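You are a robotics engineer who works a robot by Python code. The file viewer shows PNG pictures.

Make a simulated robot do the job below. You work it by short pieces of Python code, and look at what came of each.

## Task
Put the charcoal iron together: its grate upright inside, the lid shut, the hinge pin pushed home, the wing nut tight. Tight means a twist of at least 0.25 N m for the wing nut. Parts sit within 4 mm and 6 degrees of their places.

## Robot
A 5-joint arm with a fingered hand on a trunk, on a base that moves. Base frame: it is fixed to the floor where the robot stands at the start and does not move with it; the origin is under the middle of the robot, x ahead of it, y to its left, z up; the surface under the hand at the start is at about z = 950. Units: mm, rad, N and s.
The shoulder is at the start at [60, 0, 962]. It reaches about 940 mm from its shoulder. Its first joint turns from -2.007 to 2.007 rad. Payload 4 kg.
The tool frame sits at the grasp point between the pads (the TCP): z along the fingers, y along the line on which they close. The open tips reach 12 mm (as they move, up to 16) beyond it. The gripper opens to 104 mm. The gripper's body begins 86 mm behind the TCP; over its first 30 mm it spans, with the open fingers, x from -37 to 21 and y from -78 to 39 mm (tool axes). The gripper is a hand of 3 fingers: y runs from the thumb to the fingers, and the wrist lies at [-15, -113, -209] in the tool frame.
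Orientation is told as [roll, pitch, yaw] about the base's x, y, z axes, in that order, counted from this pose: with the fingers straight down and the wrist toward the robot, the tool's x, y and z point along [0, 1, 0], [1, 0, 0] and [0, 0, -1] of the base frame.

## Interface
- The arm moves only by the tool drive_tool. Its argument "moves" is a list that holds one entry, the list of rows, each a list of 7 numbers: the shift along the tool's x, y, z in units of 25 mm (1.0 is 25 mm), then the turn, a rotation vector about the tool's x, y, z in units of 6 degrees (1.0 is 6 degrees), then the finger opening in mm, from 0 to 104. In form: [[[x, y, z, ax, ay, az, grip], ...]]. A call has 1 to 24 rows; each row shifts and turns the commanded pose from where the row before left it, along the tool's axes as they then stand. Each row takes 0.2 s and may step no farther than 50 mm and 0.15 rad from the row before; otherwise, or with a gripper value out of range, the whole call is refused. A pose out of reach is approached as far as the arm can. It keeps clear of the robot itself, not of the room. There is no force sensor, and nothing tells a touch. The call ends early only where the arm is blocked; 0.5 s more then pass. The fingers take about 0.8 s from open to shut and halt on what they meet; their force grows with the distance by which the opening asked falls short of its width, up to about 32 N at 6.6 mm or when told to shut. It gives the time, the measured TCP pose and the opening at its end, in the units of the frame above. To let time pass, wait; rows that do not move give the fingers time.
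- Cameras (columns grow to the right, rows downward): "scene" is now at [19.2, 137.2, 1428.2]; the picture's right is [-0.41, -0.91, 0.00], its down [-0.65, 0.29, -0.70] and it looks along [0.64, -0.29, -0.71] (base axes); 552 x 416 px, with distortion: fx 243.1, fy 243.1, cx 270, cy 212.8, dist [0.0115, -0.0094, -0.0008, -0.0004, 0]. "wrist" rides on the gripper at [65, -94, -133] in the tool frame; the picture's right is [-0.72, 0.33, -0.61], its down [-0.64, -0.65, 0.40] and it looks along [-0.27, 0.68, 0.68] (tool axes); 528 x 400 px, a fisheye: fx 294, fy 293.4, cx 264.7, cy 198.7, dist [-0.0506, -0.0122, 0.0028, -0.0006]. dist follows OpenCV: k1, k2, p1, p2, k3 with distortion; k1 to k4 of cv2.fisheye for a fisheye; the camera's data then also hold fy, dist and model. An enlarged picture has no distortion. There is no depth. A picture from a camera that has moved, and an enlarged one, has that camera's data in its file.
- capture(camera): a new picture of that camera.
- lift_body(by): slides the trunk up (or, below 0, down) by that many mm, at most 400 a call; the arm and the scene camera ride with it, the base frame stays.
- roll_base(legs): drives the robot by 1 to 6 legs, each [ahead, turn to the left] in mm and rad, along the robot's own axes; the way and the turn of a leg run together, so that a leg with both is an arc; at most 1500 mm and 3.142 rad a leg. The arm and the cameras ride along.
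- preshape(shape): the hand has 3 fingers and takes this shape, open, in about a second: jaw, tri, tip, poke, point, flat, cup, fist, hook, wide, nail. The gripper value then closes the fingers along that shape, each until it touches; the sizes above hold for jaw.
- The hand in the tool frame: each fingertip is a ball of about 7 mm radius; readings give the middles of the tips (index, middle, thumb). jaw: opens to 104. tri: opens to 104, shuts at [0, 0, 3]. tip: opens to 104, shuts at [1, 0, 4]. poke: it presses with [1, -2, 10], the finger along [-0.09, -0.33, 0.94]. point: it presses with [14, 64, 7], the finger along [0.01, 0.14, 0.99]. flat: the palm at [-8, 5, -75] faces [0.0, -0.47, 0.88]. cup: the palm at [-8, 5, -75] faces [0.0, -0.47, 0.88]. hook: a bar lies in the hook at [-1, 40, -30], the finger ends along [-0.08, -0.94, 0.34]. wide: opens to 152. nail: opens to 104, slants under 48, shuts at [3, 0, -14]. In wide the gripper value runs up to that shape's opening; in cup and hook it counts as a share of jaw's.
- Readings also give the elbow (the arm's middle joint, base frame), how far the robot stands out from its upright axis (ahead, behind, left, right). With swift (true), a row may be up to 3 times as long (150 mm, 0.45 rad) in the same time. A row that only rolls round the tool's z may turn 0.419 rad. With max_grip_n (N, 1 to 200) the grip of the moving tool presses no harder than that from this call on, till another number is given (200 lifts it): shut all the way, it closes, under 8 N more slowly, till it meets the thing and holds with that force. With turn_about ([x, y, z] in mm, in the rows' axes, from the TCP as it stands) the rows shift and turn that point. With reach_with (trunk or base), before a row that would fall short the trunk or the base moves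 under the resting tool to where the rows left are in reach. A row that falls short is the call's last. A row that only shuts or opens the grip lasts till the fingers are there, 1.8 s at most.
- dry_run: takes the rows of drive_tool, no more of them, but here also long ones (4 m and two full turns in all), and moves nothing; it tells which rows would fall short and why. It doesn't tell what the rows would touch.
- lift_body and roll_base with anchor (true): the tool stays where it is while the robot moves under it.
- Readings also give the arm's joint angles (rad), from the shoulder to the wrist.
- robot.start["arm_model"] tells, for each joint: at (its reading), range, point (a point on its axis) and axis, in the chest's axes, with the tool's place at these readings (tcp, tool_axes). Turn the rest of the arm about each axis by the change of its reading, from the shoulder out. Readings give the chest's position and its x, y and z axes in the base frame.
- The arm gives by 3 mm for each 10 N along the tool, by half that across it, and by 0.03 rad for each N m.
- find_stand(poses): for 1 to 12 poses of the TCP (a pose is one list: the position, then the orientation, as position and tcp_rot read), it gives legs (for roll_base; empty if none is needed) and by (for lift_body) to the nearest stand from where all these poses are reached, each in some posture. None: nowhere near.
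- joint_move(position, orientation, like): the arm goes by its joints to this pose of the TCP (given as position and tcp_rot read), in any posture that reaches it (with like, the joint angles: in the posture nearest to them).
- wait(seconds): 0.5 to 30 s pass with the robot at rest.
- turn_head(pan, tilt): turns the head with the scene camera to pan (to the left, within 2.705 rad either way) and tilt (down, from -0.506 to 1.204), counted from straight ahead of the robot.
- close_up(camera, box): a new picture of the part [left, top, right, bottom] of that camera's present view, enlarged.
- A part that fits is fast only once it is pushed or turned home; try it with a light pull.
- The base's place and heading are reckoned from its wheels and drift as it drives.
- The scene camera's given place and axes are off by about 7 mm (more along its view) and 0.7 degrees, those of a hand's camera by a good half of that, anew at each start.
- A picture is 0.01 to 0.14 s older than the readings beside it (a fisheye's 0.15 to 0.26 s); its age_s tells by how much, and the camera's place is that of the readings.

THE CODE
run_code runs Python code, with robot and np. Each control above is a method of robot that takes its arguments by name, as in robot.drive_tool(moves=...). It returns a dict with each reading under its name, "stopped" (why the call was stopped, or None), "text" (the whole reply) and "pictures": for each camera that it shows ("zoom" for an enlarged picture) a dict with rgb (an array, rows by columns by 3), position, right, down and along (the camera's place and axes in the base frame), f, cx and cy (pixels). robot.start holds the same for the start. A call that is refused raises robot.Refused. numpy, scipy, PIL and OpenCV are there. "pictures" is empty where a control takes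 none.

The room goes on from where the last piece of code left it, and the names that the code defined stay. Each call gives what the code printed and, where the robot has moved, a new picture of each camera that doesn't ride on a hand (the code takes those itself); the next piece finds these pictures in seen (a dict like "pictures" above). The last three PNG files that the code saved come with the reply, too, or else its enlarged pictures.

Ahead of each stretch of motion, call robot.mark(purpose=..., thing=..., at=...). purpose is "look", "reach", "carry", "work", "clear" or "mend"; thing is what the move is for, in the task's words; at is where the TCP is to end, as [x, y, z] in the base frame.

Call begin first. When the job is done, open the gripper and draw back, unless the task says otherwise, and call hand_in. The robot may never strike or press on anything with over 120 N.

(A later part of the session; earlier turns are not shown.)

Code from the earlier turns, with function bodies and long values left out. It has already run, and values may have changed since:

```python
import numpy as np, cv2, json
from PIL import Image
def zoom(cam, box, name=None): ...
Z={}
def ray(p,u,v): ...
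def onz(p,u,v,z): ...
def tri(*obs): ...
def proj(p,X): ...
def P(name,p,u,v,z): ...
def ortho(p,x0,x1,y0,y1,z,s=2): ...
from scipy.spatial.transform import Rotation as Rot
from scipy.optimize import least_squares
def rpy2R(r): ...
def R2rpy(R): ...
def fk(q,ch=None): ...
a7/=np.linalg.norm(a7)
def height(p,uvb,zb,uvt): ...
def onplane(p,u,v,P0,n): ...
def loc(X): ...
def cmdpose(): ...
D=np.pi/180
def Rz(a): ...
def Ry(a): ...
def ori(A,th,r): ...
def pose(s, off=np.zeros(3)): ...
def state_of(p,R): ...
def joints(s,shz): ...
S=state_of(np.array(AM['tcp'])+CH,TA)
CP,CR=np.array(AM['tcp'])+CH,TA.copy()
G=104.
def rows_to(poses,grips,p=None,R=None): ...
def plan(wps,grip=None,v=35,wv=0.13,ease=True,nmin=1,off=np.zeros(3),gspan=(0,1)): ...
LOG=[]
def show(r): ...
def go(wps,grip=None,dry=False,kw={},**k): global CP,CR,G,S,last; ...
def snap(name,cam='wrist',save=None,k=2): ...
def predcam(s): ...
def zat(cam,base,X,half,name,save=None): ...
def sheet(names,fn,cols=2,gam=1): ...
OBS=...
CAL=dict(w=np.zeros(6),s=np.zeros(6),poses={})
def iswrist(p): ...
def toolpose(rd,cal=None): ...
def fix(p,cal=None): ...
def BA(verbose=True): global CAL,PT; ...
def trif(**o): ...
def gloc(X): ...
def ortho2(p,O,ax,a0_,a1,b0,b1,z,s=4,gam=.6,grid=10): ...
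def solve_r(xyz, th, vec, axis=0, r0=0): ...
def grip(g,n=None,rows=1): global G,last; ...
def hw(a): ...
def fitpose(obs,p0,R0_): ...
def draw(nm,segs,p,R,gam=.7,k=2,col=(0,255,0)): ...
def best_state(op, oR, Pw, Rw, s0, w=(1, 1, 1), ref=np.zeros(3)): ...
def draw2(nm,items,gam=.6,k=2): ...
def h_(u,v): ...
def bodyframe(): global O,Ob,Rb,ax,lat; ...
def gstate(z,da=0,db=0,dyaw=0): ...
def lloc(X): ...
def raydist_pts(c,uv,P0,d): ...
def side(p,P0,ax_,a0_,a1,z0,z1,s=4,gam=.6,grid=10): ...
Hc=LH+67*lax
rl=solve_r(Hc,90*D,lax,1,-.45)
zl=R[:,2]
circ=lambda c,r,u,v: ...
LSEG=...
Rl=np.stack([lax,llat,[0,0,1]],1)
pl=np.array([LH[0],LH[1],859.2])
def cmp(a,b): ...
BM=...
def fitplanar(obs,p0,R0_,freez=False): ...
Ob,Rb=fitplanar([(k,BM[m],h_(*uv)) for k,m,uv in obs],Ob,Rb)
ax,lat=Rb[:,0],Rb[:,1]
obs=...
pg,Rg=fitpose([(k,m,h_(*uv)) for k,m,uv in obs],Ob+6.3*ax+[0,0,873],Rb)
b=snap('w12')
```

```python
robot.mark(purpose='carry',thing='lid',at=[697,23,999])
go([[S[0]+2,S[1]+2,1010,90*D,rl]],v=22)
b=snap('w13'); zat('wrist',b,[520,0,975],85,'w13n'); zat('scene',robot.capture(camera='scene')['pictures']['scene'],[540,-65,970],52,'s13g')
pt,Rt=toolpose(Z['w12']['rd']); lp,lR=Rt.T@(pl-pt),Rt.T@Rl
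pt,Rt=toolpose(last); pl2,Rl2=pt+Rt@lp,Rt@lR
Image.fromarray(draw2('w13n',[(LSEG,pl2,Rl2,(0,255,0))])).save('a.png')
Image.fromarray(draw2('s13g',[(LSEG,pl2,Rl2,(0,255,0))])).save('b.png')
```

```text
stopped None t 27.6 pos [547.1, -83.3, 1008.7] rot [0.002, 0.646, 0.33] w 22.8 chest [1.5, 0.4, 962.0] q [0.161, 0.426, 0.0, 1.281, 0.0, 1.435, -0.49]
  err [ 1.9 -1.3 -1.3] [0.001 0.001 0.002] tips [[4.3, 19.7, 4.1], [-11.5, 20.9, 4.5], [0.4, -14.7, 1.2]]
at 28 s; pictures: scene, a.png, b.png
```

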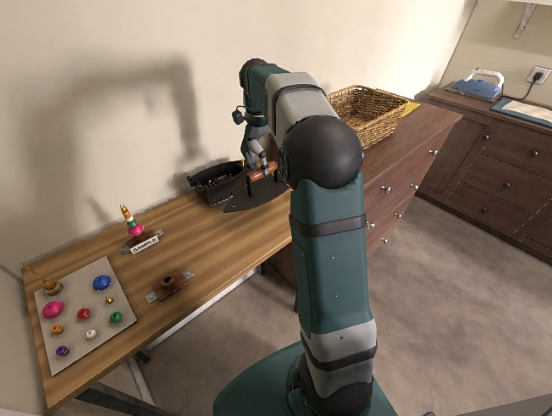

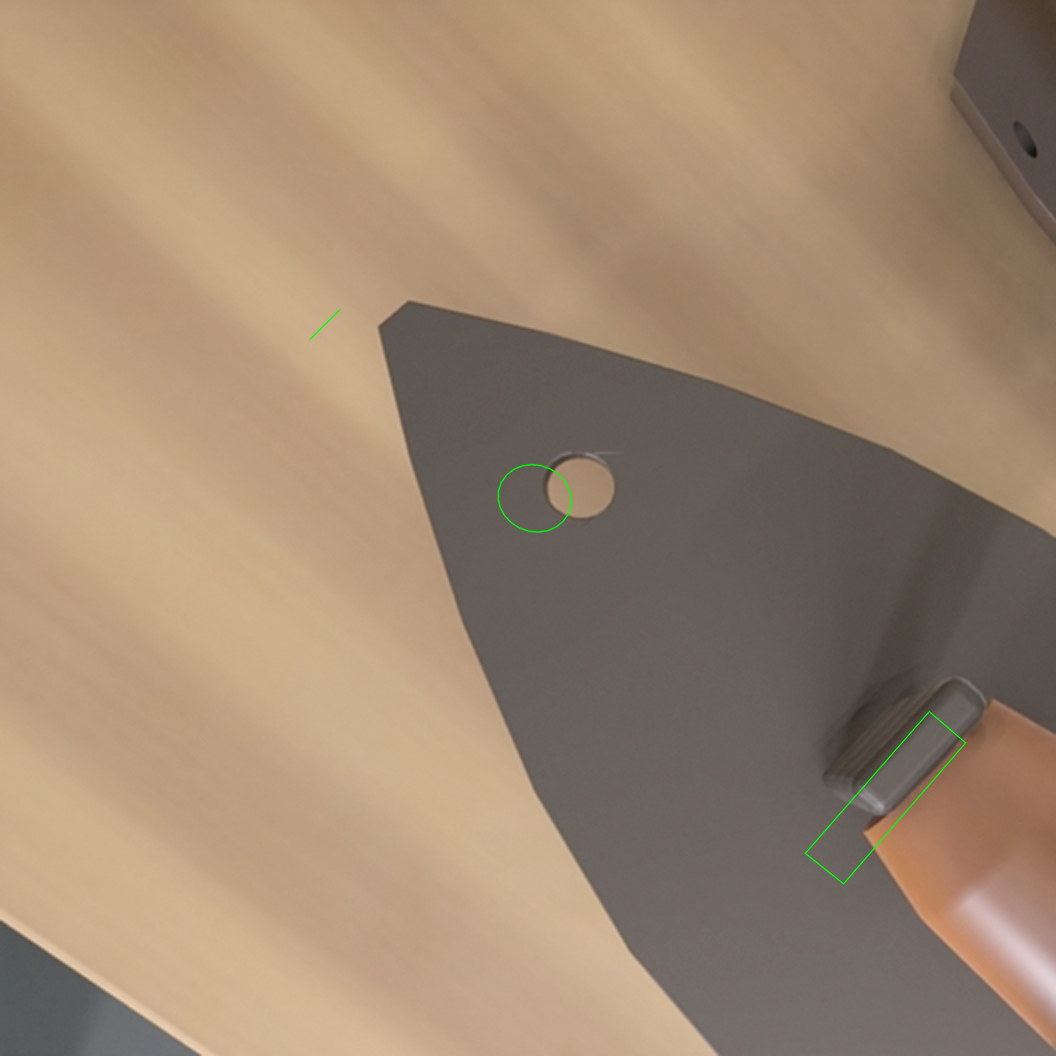

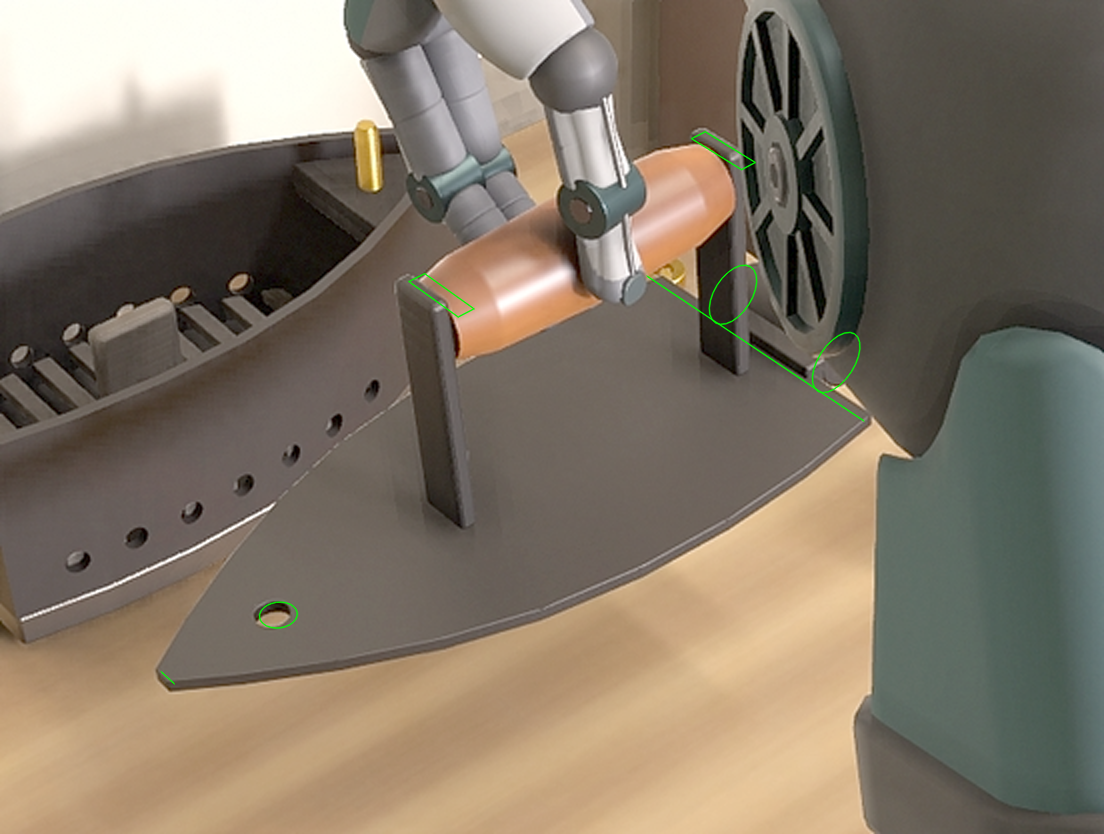

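```python
LM=dict(nf=(210.5,-3,0),nn=(210.5,3,0),hole=(175,0,0),p1=(114.6,0,75),p2=(15.2,0,75.5),hn=(0,46.7,0),hf=(0,-46.7,0))
obs=[('w13n','nf',(408,301)),('w13n','nn',(379,327)),('w13n','hole',(580,485)),('w13n','p1',(921,748)),('s13g','nf',(158,671)),('s13g','nn',(171,682)),('s13g','hole',(274,614)),('s13g','p1',(421,291)),('s13g','p2',(718,143)),('s13g','hn',(870,418))]
pl2,Rl2=fitpose([(k,LM[m],h_(*uv)) for k,m,uv in obs],pl2,Rl2)
print(Rot.from_matrix(Rl.T@Rl2).as_rotvec()/D)
lp,lR=Rt.T@(pl2-pt),Rt.T@Rl2; print('handle centre in tool',lp+lR@[65,0,65.3],'roll axis in lid',lR.T@a7)
def lstate(z,da=0,db=0,dyaw=0,ref=(80,0,0.)):
    return best_state(lp,lR,Ob+da*ax+db*lat+[0,0,z],Rz(dyaw)@Rb,[90*D,2.8],w=(1,1,5),ref=np.array(ref,float))
s,e=lstate(965); print(s,s[3]/D,e/D,joints(s,962))
wps=[[560,-72,1040,90*D,.3],[600,-42,1045,90*D,1.5],[665,2,1042,90*D,2.4],list(s)]
rows,ps,_,_=plan(wps,wv=.14); print(len(rows))
for p,R in ps[::2]:
    P_=p+R@lp; Q=R@lR; pts=np.array([P_+Q@m for m in ([210,0,-10],[0,47,-10],[0,-47,-10],[60,54,-10],[60,-54,-10],[150,35,-10],[150,-35,-10],[-23,0,-10])])
    print(p.round(),'max b',((pts-Ob)@lat).max().round(),'min z',pts[:,2].min().round())
def merge(ps,k): 
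    q=ps[k-1::k]
    if len(ps)%k: q=q+[ps[-1]]
    return rows_to(q,[G]*len(q))
print(robot.dry_run(moves=[merge(ps,2)])['text'])
```

```text
res [ 0.2 -0.4 -0.9 -0.2  0.6  1.1  0.1 -0.3 -0.8 -0.3 -1.3  0.1  0.4 -0.   1.8  1.6 -0.5  0.7  0.8 -1.9]
[ 2.893  2.328 -2.936]
handle centre in tool [-1.393  3.011 -4.848] roll axis in lid [ 0.043 -0.049 -0.998]
[ 701.665   22.02  1028.73     1.608    2.838] 92.11938511656426 [ 0.756  3.007 -0.005] (array([-0.04,  0.8 ,  0.62,  1.77,  2.84]), 684)
25
[ 546.  -81. 1014.] max b -119.0 min z 934.0
[ 551.  -78. 1027.] max b -105.0 min z 948.0
[ 556.  -75. 1037.] max b -74.0 min z 958.0
[ 563.  -70. 1041.] max b -40.0 min z 961.0
[ 570.  -64. 1043.] max b -13.0 min z 963.0
[ 579.  -58. 1044.] max b 4.0 min z 965.0
[ 589.  -50. 1045.] max b 14.0 min z 965.0
[ 601.  -41. 1045.] max b 17.0 min z 966.0
[ 618.  -29. 1045.] max b 18.0 min z 965.0
[ 639.  -15. 1044.] max b 18.0 min z 964.0
[ 661.   -0. 1042.] max b 23.0 min z 963.0
[ 684.   13. 1037.] max b 33.0 min z 957.0
[ 702.   22. 1029.] max b 54.0 min z 948.0
every row is in reach
fingertips at the last pose, as now bent (base frame): [[690.0, 13.0, 1013.0], [684.0, 27.0, 1013.0], [713.0, 25.0, 1035.0]]
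at 28 s; pictures: scene
```

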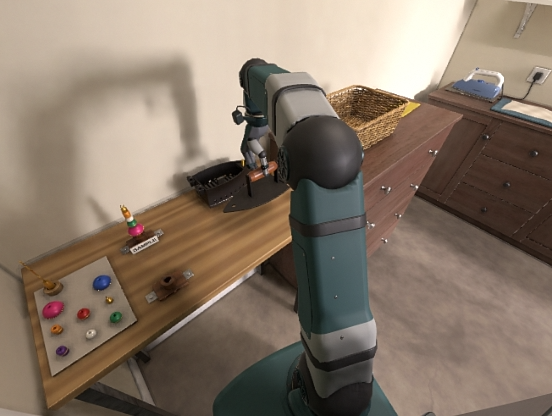

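```python
s,e=lstate(969)
wps=[[560,-72,1040,90*D,.3],[600,-42,1045,90*D,1.5],[665,2,1044,91*D,2.4],list(s)]
rows,ps,_,_=plan(wps,wv=.147); print(len(rows))
go(wps,wv=.147)
b=snap('w14',save='c.png'); sc=robot.capture(camera='scene')['pictures']['scene']
pt,Rt=toolpose(last); pl2,Rl2=pt+Rt@lp,Rt@lR
zat('wrist',b,pl2+Rl2@[165,0,0],85,'w14n'); zat('scene',sc,Ob+85*ax+[0,0,975],40,'s14g')
BSEG=[[[0,46.7,930.3],[0,-46.7,930.3]],[[175,0,922],[175,0,945.8]],circ([175,0,945.8],3,[1,0,0],[0,1,0]),circ([-13.3,-34.4,935.5],10,[1,0,0],[0,0,1]),circ([-13.3,23.3,935.5],10,[1,0,0],[0,0,1]),[[210.5,3,930.3],[210.5,-3,930.3]]]
Image.fromarray(draw2('w14n',[(LSEG,pl2,Rl2,(0,255,0)),(BSEG,Ob,Rb,(255,0,0))])).save('a.png')
Image.fromarray(draw2('s14g',[(LSEG,pl2,Rl2,(0,255,0)),(BSEG,Ob,Rb,(255,0,0))])).save('b.png')
```

```text
25
stopped None t 33.7 pos [704.1, 22.6, 1033.6] rot [-0.015, 0.615, -2.804] w 21.5 chest [1.6, 0.4, 962.0] q [-0.04, 0.801, 0.0, 0.593, 0.0, 1.778, 2.838]
  err [2.4 0.6 0.9] [ 0.003 -0.004  0.002] tips [[4.1, 18.6, 3.6], [-11.1, 19.8, 3.3], [-0.5, -12.7, 1.3]]
at 34 s; pictures: scene, c.png, a.png, b.png
```

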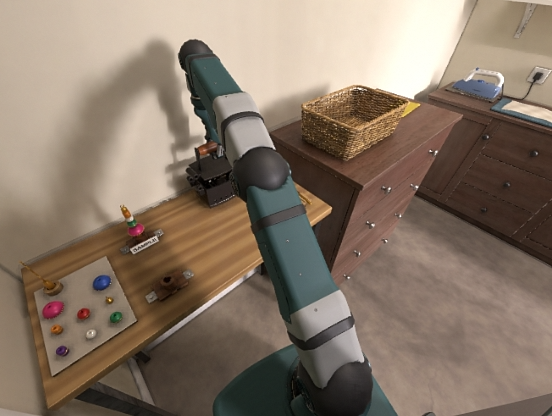

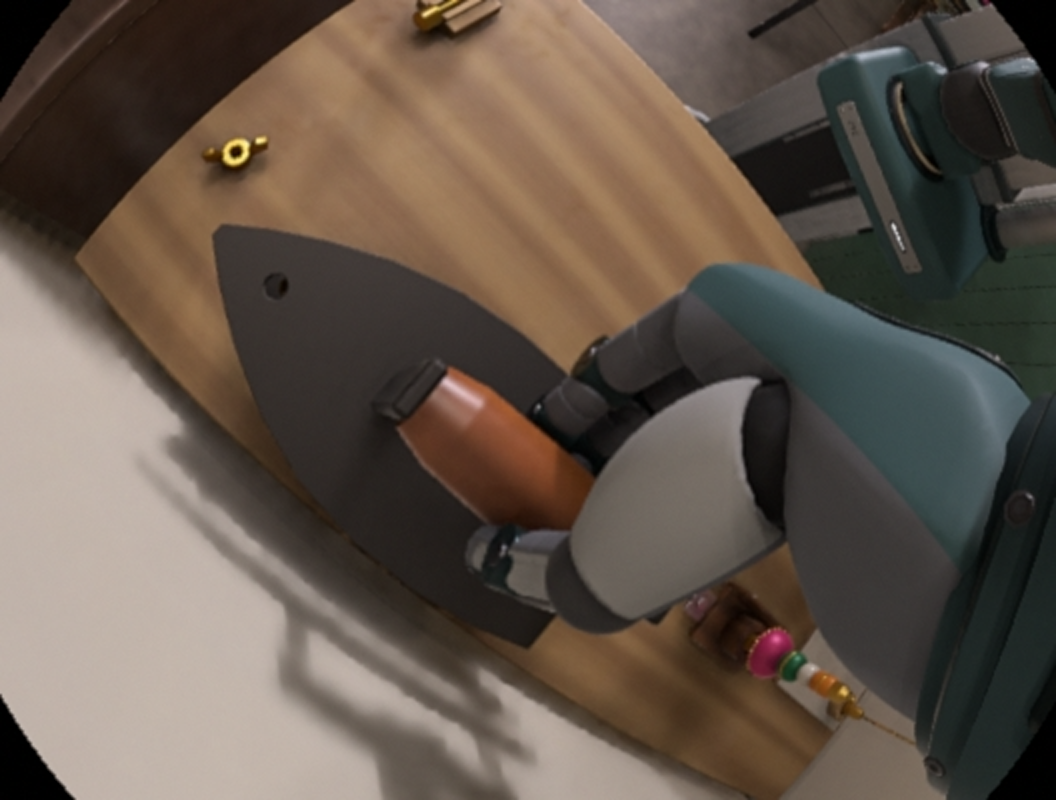

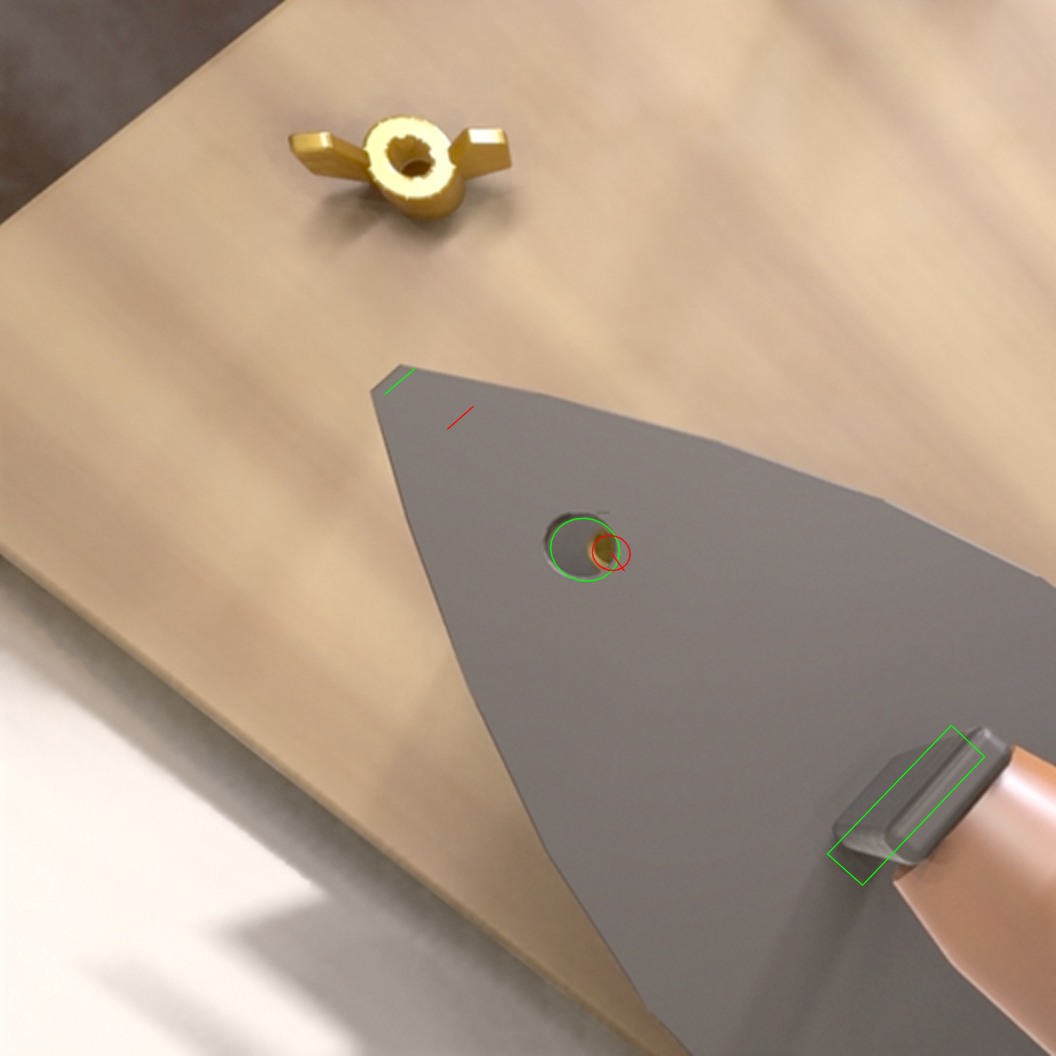

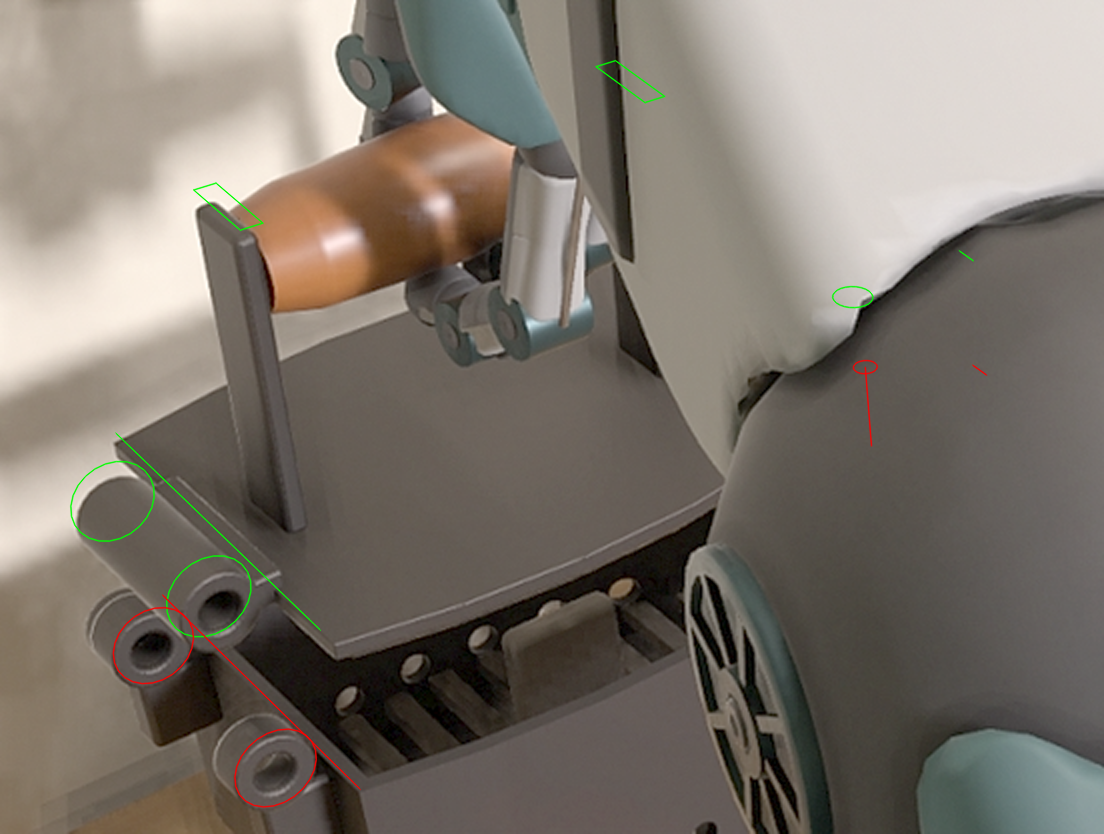

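```python
zat('wrist',b,pl2+Rl2@[175,0,0],44,'w14h'); zat('wrist',b,pl2+Rl2@[-5,30,0],50,'w14k'); zat('scene',sc,Ob+[0,0,955],22,'s14k')
Image.fromarray(draw2('w14h',[],gam=.5)).save('a.png');Image.fromarray(draw2('w14k',[],gam=.5)).save('b.png');Image.fromarray(draw2('s14k',[],gam=.5)).save('c.png')
```

```text
at 34 s; pictures: a.png, b.png, c.png
```

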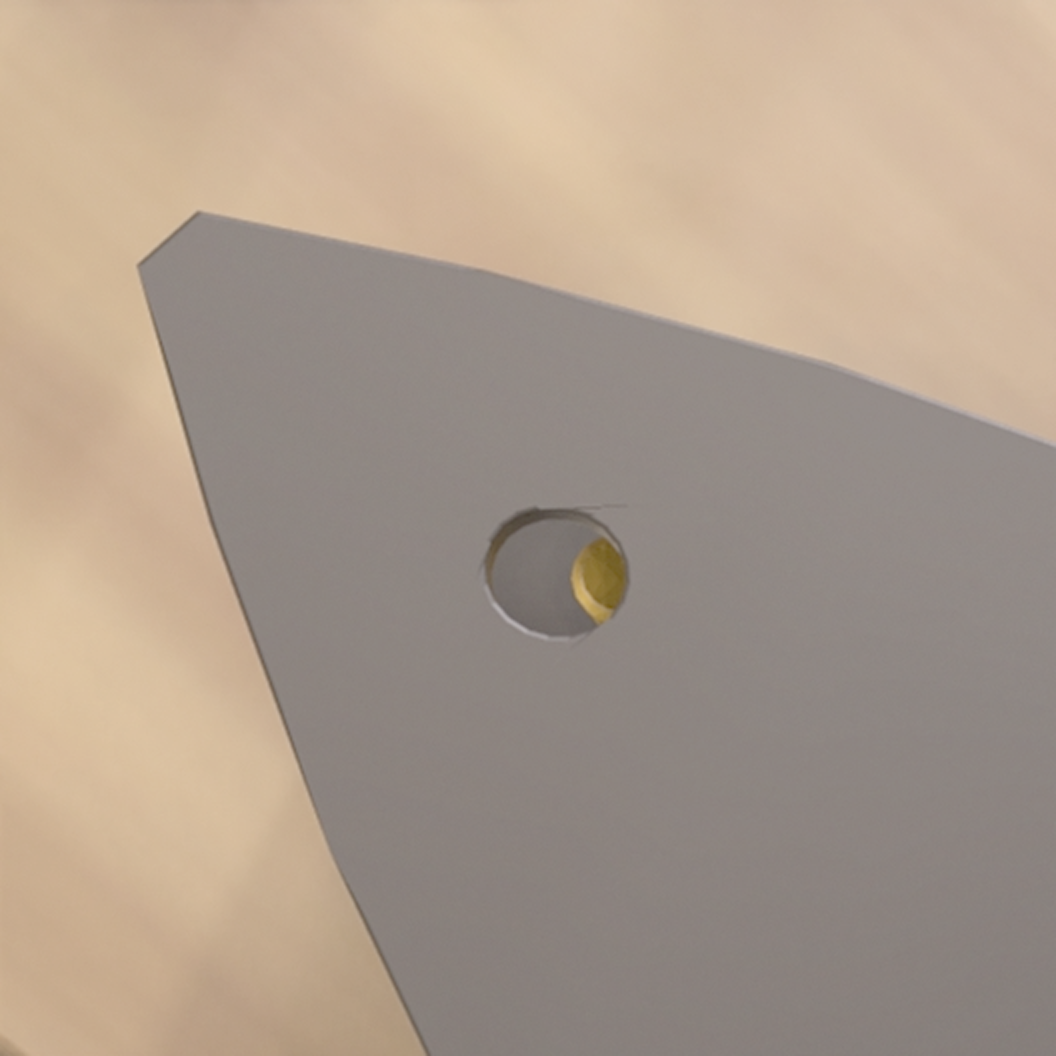

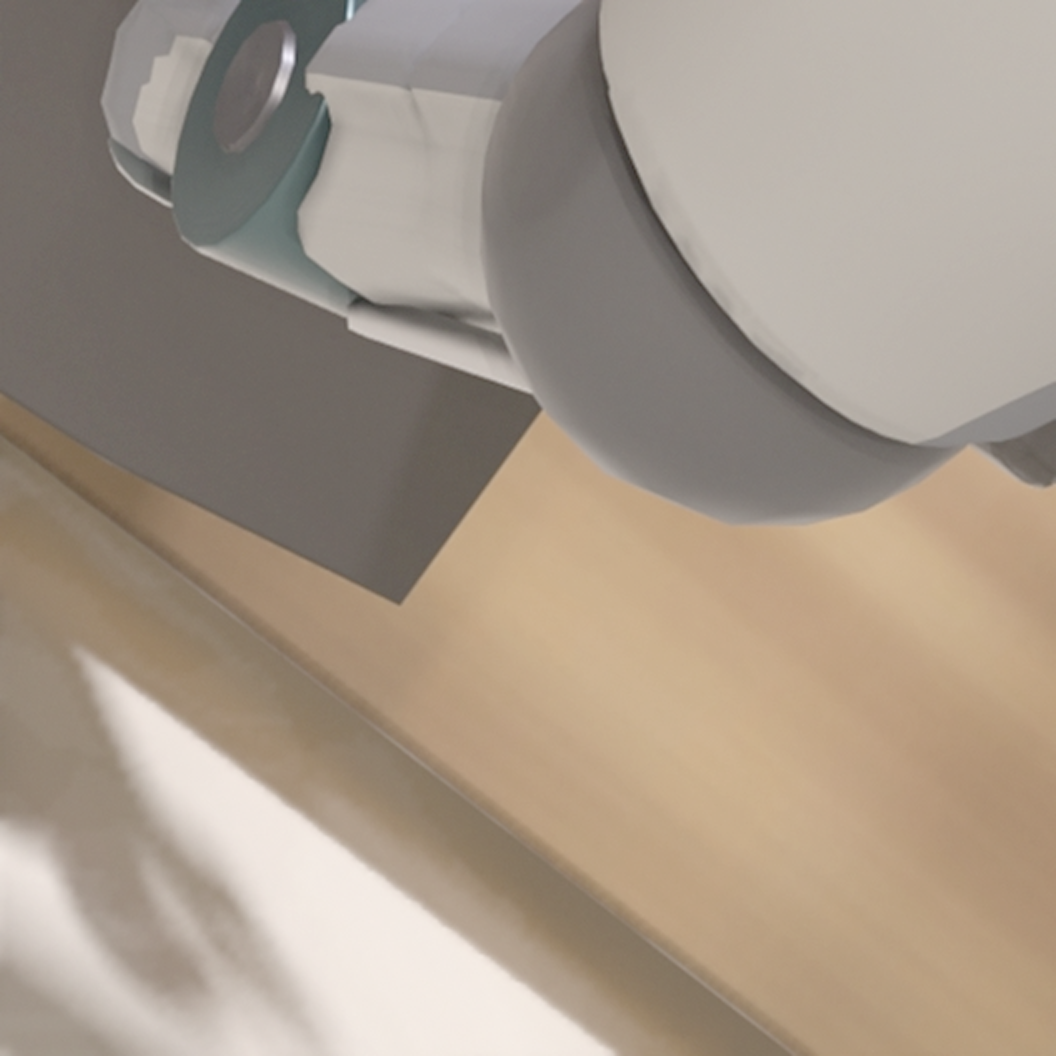

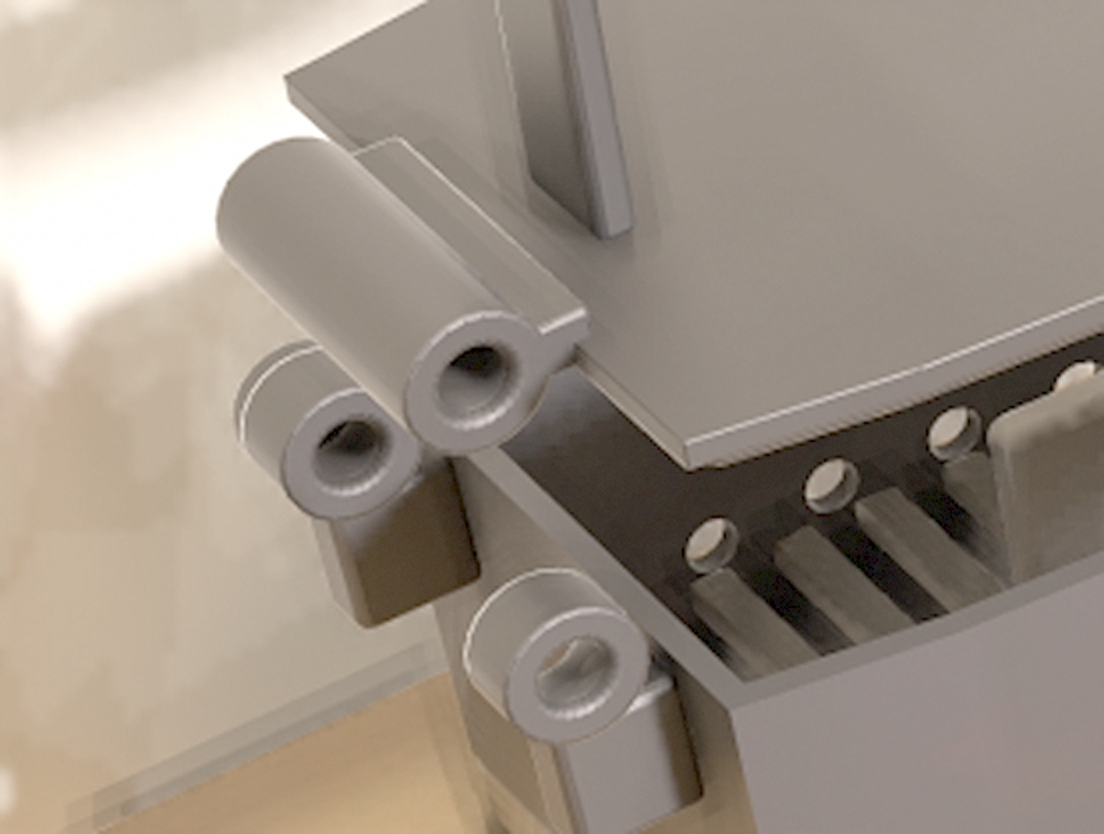

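```python
OBS['nut']['w14n']=h_(409,157)
OBS['kf2']=dict(w10a=h_(546,67),s10g=h_(80,458),s14k=h_(351,454))
OBS['kn2']=dict(w10a=h_(291,292),s10g=h_(226,595),s14k=h_(578,674))
OBS['stud2']=dict(s10g=h_(917,123),w14h=h_(617,572))
OBS['lid14']=dict(w14k=h_(401,604),s14k=h_(286,76))
OBS['kf']=dict(w7a=h_(621,396),w8a=h_(630,336),h2=(170,165),w2heel=(251,283),w3heel=(151,42))
OBS['kn']=dict(w7a=h_(292,711),w8a=h_(211,722),h2=(288,281))
OBS['lidhole']['w11n']=h_(447,479); OBS['pintip']['w11pin']=h_(262,753); OBS['pintip']['w12pin']=h_(104,933)
BA(False); print(CAL['poses']); print({k:PT[k].round(1) for k in ('kf2','kn2','stud2','lid14','nut','pintip','kf','kn','stud','hfo','hno')})
obs=[('w10a','hfo',(664,63)),('w10a','kf',(546,67)),('w10a','kn',(291,292)),('s10g','stud',(917,123)),('s14k','hno',(731,711)),('s14k','kf',(351,454)),('s14k','kn',(578,674)),('w14h','stud',(617,572))]
Ob,Rb=fitplanar([(k,BM[m],h_(*uv)) for k,m,uv in obs],Ob*[1,1,0],Rb,True); ax,lat=Rb[:,0],Rb[:,1]; O=Ob.copy(); print(Ob,np.arctan2(lat[1],lat[0]))
LM['kn']=(-13.3,-22.2,0)
obs=[('w14h','nf',(199,211)),('w14h','nn',(138,265)),('w14h','hole',(557,572)),('w14n','p1',(948,793)),('w14k','hn',(401,604)),('s14k','hn',(286,76)),('s14k','hf',(686,438)),('s14k','kn',(477,382)),('s14g','p2',(226,220))]
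pl2,Rl2=fitpose([(k,LM[m],h_(*uv)) for k,m,uv in obs],pl2,Rl2)
def lidrep(p,R): print('hole',Rb.T@(p+R@[175,0,-2]-Ob),'knuckle',Rb.T@(p+R@[-13.3,0,0]-Ob),'rot',Rot.from_matrix(Rb.T@R).as_rotvec()/D)
lidrep(pl2,Rl2)
pt,Rt=toolpose(last); lp,lR=Rt.T@(pl2-pt),Rt.T@Rl2; print('handle centre in tool',lp+lR@[65,0,65.3],'roll axis in lid',lR.T@a7,'tool err',pt-CP)
s,e=lstate(955); print(s,s[3]/D,e/D,S)
```

```text
cost 43.34719330493034 w [ 0.445 -0.394  2.202  0.003  0.004  0.002] s [ 1.192  2.84   4.818 -0.001  0.006 -0.011]
('nose_n', 'w1nose', array([0.6, 3.8]))
('scr1', 'w3grate', array([-3.1,  0.3]))
('tip0', 'w2lidn', array([-0.7, -4.7]))
{0.0: array([-0.008, -0.001,  0.087,  0.   , -0.   , -0.001]), 1.9: array([-0.082, -0.69 , -0.772, -0.003, -0.   , -0.   ]), 4.0: array([-0.014,  0.205,  0.147,  0.   , -0.002,  0.   ]), 5.6: array([-0.566, -0.109,  0.94 , -0.   , -0.   , -0.   ]), 13.7: array([ 0.664, -0.321, -1.445,  0.   ,  0.   , -0.001]), 15.2: array([ 0.079,  0.131,  0.094,  0.   , -0.   , -0.   ]), 20.7: array([-0.007, -0.02 , -0.009, -0.   ,  0.   ,  0.   ]), 22.6: array([-0.487,  0.522,  0.797,  0.   ,  0.001,  0.   ]), 26.1: array([ 0.295, -0.121,  0.093, -0.   , -0.   ,  0.001]), 33.7: array([ 0.112,  0.326, -0.35 ,  0.001, -0.   ,  0.001])}
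{'kf2': array([698.3, 107.3, 932.4]), 'kn2': array([641.8,  90.4, 933.5]), 'stud2': array([726.7, -81. , 945.9]), 'lid14': array([719.9, 101.9, 975.4]), 'nut': array([ 720.9, -185.5,  861.6]), 'pintip': array([ 503.7, -237.4,  866. ]), 'kf': array([690.5, 105.5, 935.1]), 'kn': array([635.6,  88.7, 934.1]), 'stud': array([723.2, -81.8, 945.5]), 'hfo': array([716.8,  99.2, 930.4]), 'hno': array([627.4,  72.3, 930. ])}
res mm [-0.7  0.6 -0.1  0.3 -0.3 -0.1  0.2  0.8 -0.3 -0.6  0.4 -0.9 -0.3 -0.7 -0.2  0.9] x [ 0.252 -0.09  -0.001 -1.123]
[678.061  87.364  -1.123] 0.2848780595602927
res [-0.3 -0.6 -0.3 -0.5  1.2  1.2 -0.9  1.2  0.3 -0.5  0.  -1.3 -0.8  1.1  0.3 -0.4  2.4  0.7]
hole [174.267   3.416 967.505] knuckle [-13.78   -2.978 975.157] rot [2.531 1.763 1.881]
handle centre in tool [-3.366  6.093 -8.711] roll axis in lid [ 0.018 -0.075 -0.997] tool err [2.546 0.906 0.52 ]
[ 706.831   22.561 1015.643    1.639    2.87 ] 93.93584735377829 [ 0.493  1.987 -0.006] [ 701.665   22.02  1032.73     1.608    2.838]
at 34 s; pictures: none, as the robot has not moved
```

```python
lp,lR=CR.T@(pl2-CP),CR.T@Rl2
s,e=lstate(956); print(s)
go([s],v=7,wv=.02)
def lidpics(n,full=False):
    global pl2,Rl2
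    b=snap('w%d'%n); sc=robot.capture(camera='scene')['pictures']['scene']
    pl2,Rl2=CP+CR@lp,CR@lR
    zat('wrist',b,pl2+Rl2@[175,0,0],44,'w%dh'%n); zat('wrist',b,pl2+Rl2@[-5,30,0],50,'w%dk'%n); zat('scene',sc,Ob+[0,0,948],22,'s%dk'%n)
    for nm,fn in (('w%dh'%n,'a.png'),('w%dk'%n,'b.png'),('s%dk'%n,'c.png')): Image.fromarray(draw2(nm,[],gam=.5)).save(fn)
lidpics(15)
```

```text
[ 704.244   21.553 1016.252    1.644    2.871]
stopped None t 35.6 pos [704.2, 21.3, 1017.1] rot [-0.023, 0.573, -2.841] w 13.4 chest [1.5, 0.4, 962.6] q [-0.04, 0.855, 0.0, 0.539, 0.0, 1.819, 2.868]
  err [-0.  -0.3  0.8] [-0.001  0.002  0.002] tips [[10.1, 10.1, 1.3], [-11.4, 9.2, -0.3], [-2.5, -4.6, -2.5]]
at 36 s; pictures: scene, a.png, b.png, c.png
```

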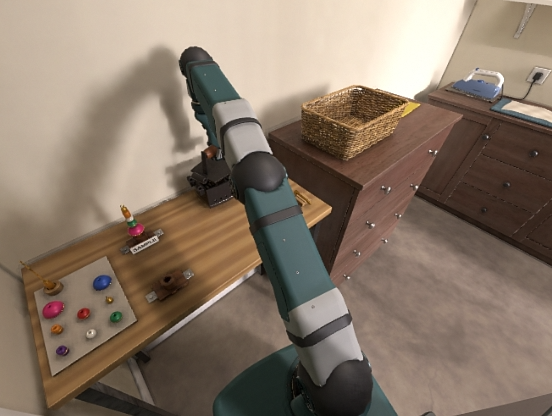

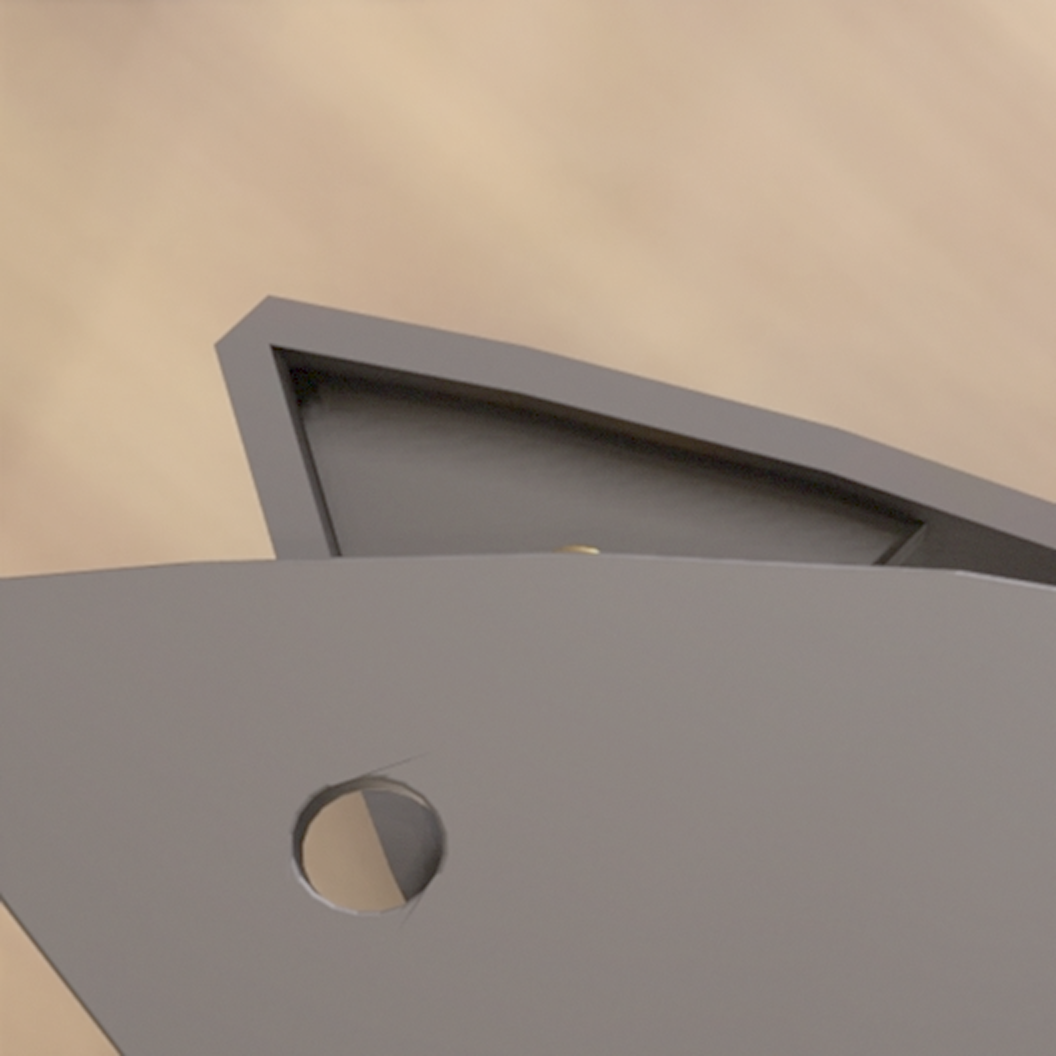

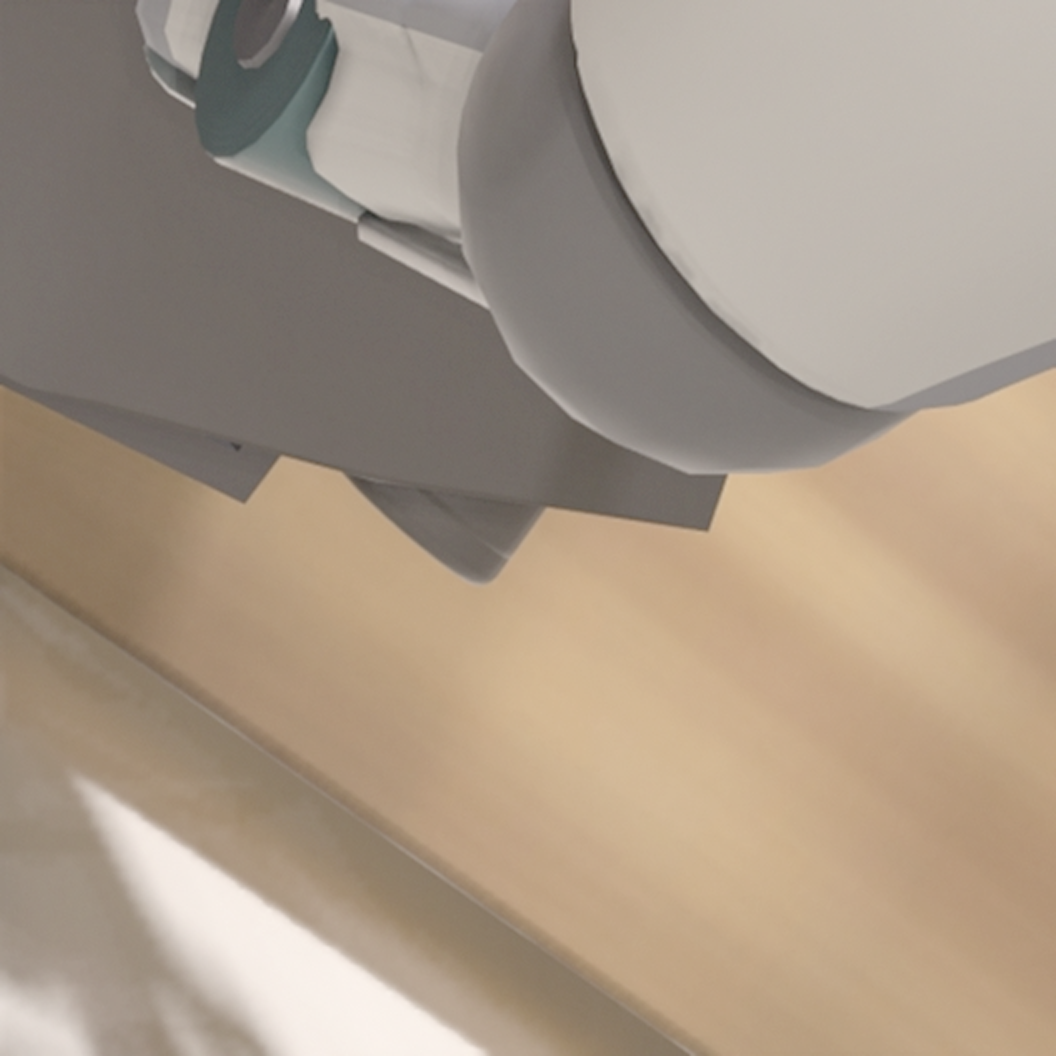

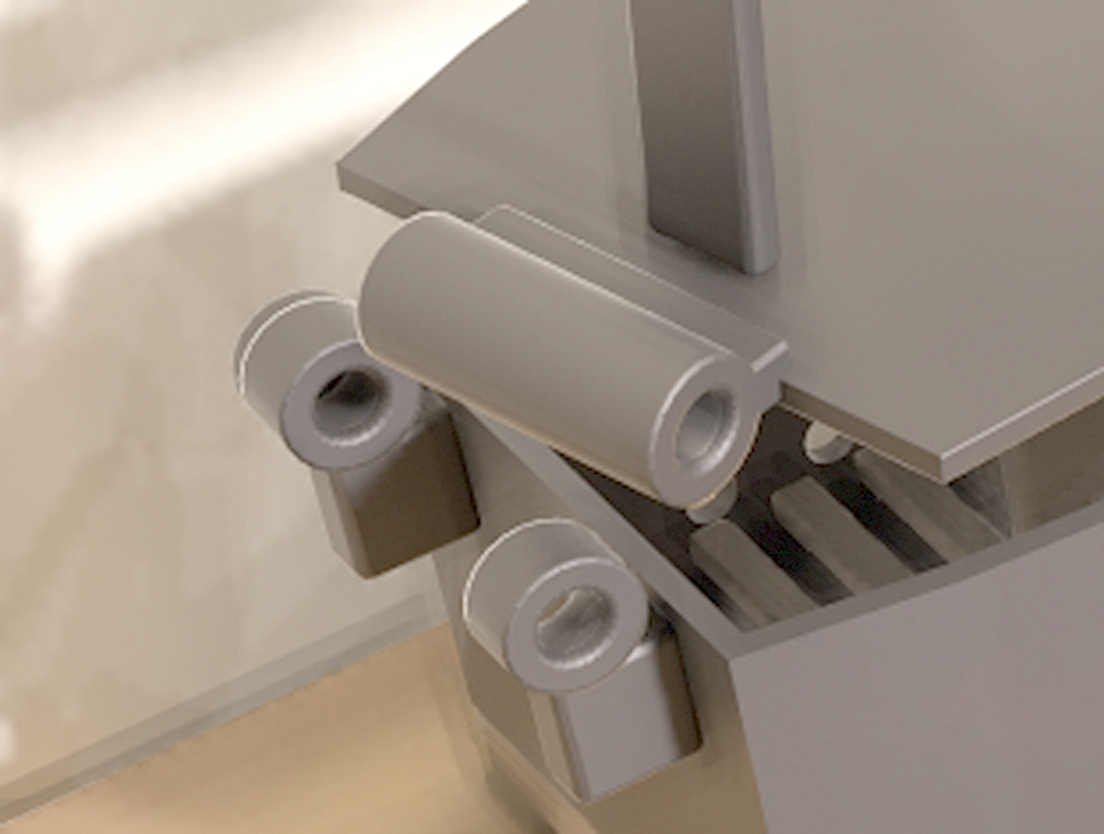

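```python
b=Z['w15']; sc=robot.capture(camera='scene')['pictures']['scene']
zat('wrist',b,Ob+140*ax+[0,0,980],120,'w15n'); zat('scene',sc,Ob+60*ax+[0,0,990],36,'s15g')
Image.fromarray(draw2('w15n',[],gam=.6)).save('a.png');Image.fromarray(draw2('s15g',[],gam=.6)).save('b.png');Image.fromarray(draw2('w15',[],gam=.7)).save('c.png')
for r in LOG[-4:]: print(r['time'],r['width'],r['fingertips'])
```

```text
27.6 22.8 [[4.3, 19.7, 4.1], [-11.5, 20.9, 4.5], [0.4, -14.7, 1.2]]
33.1 21.5 [[3.8, 18.1, 3.9], [-11.4, 19.5, 4.0], [-0.5, -12.7, 1.3]]
33.7 21.5 [[4.1, 18.6, 3.6], [-11.1, 19.8, 3.3], [-0.5, -12.7, 1.3]]
35.6 13.4 [[10.1, 10.1, 1.3], [-11.4, 9.2, -0.3], [-2.5, -4.6, -2.5]]
at 36 s; pictures: a.png, b.png, c.png
```

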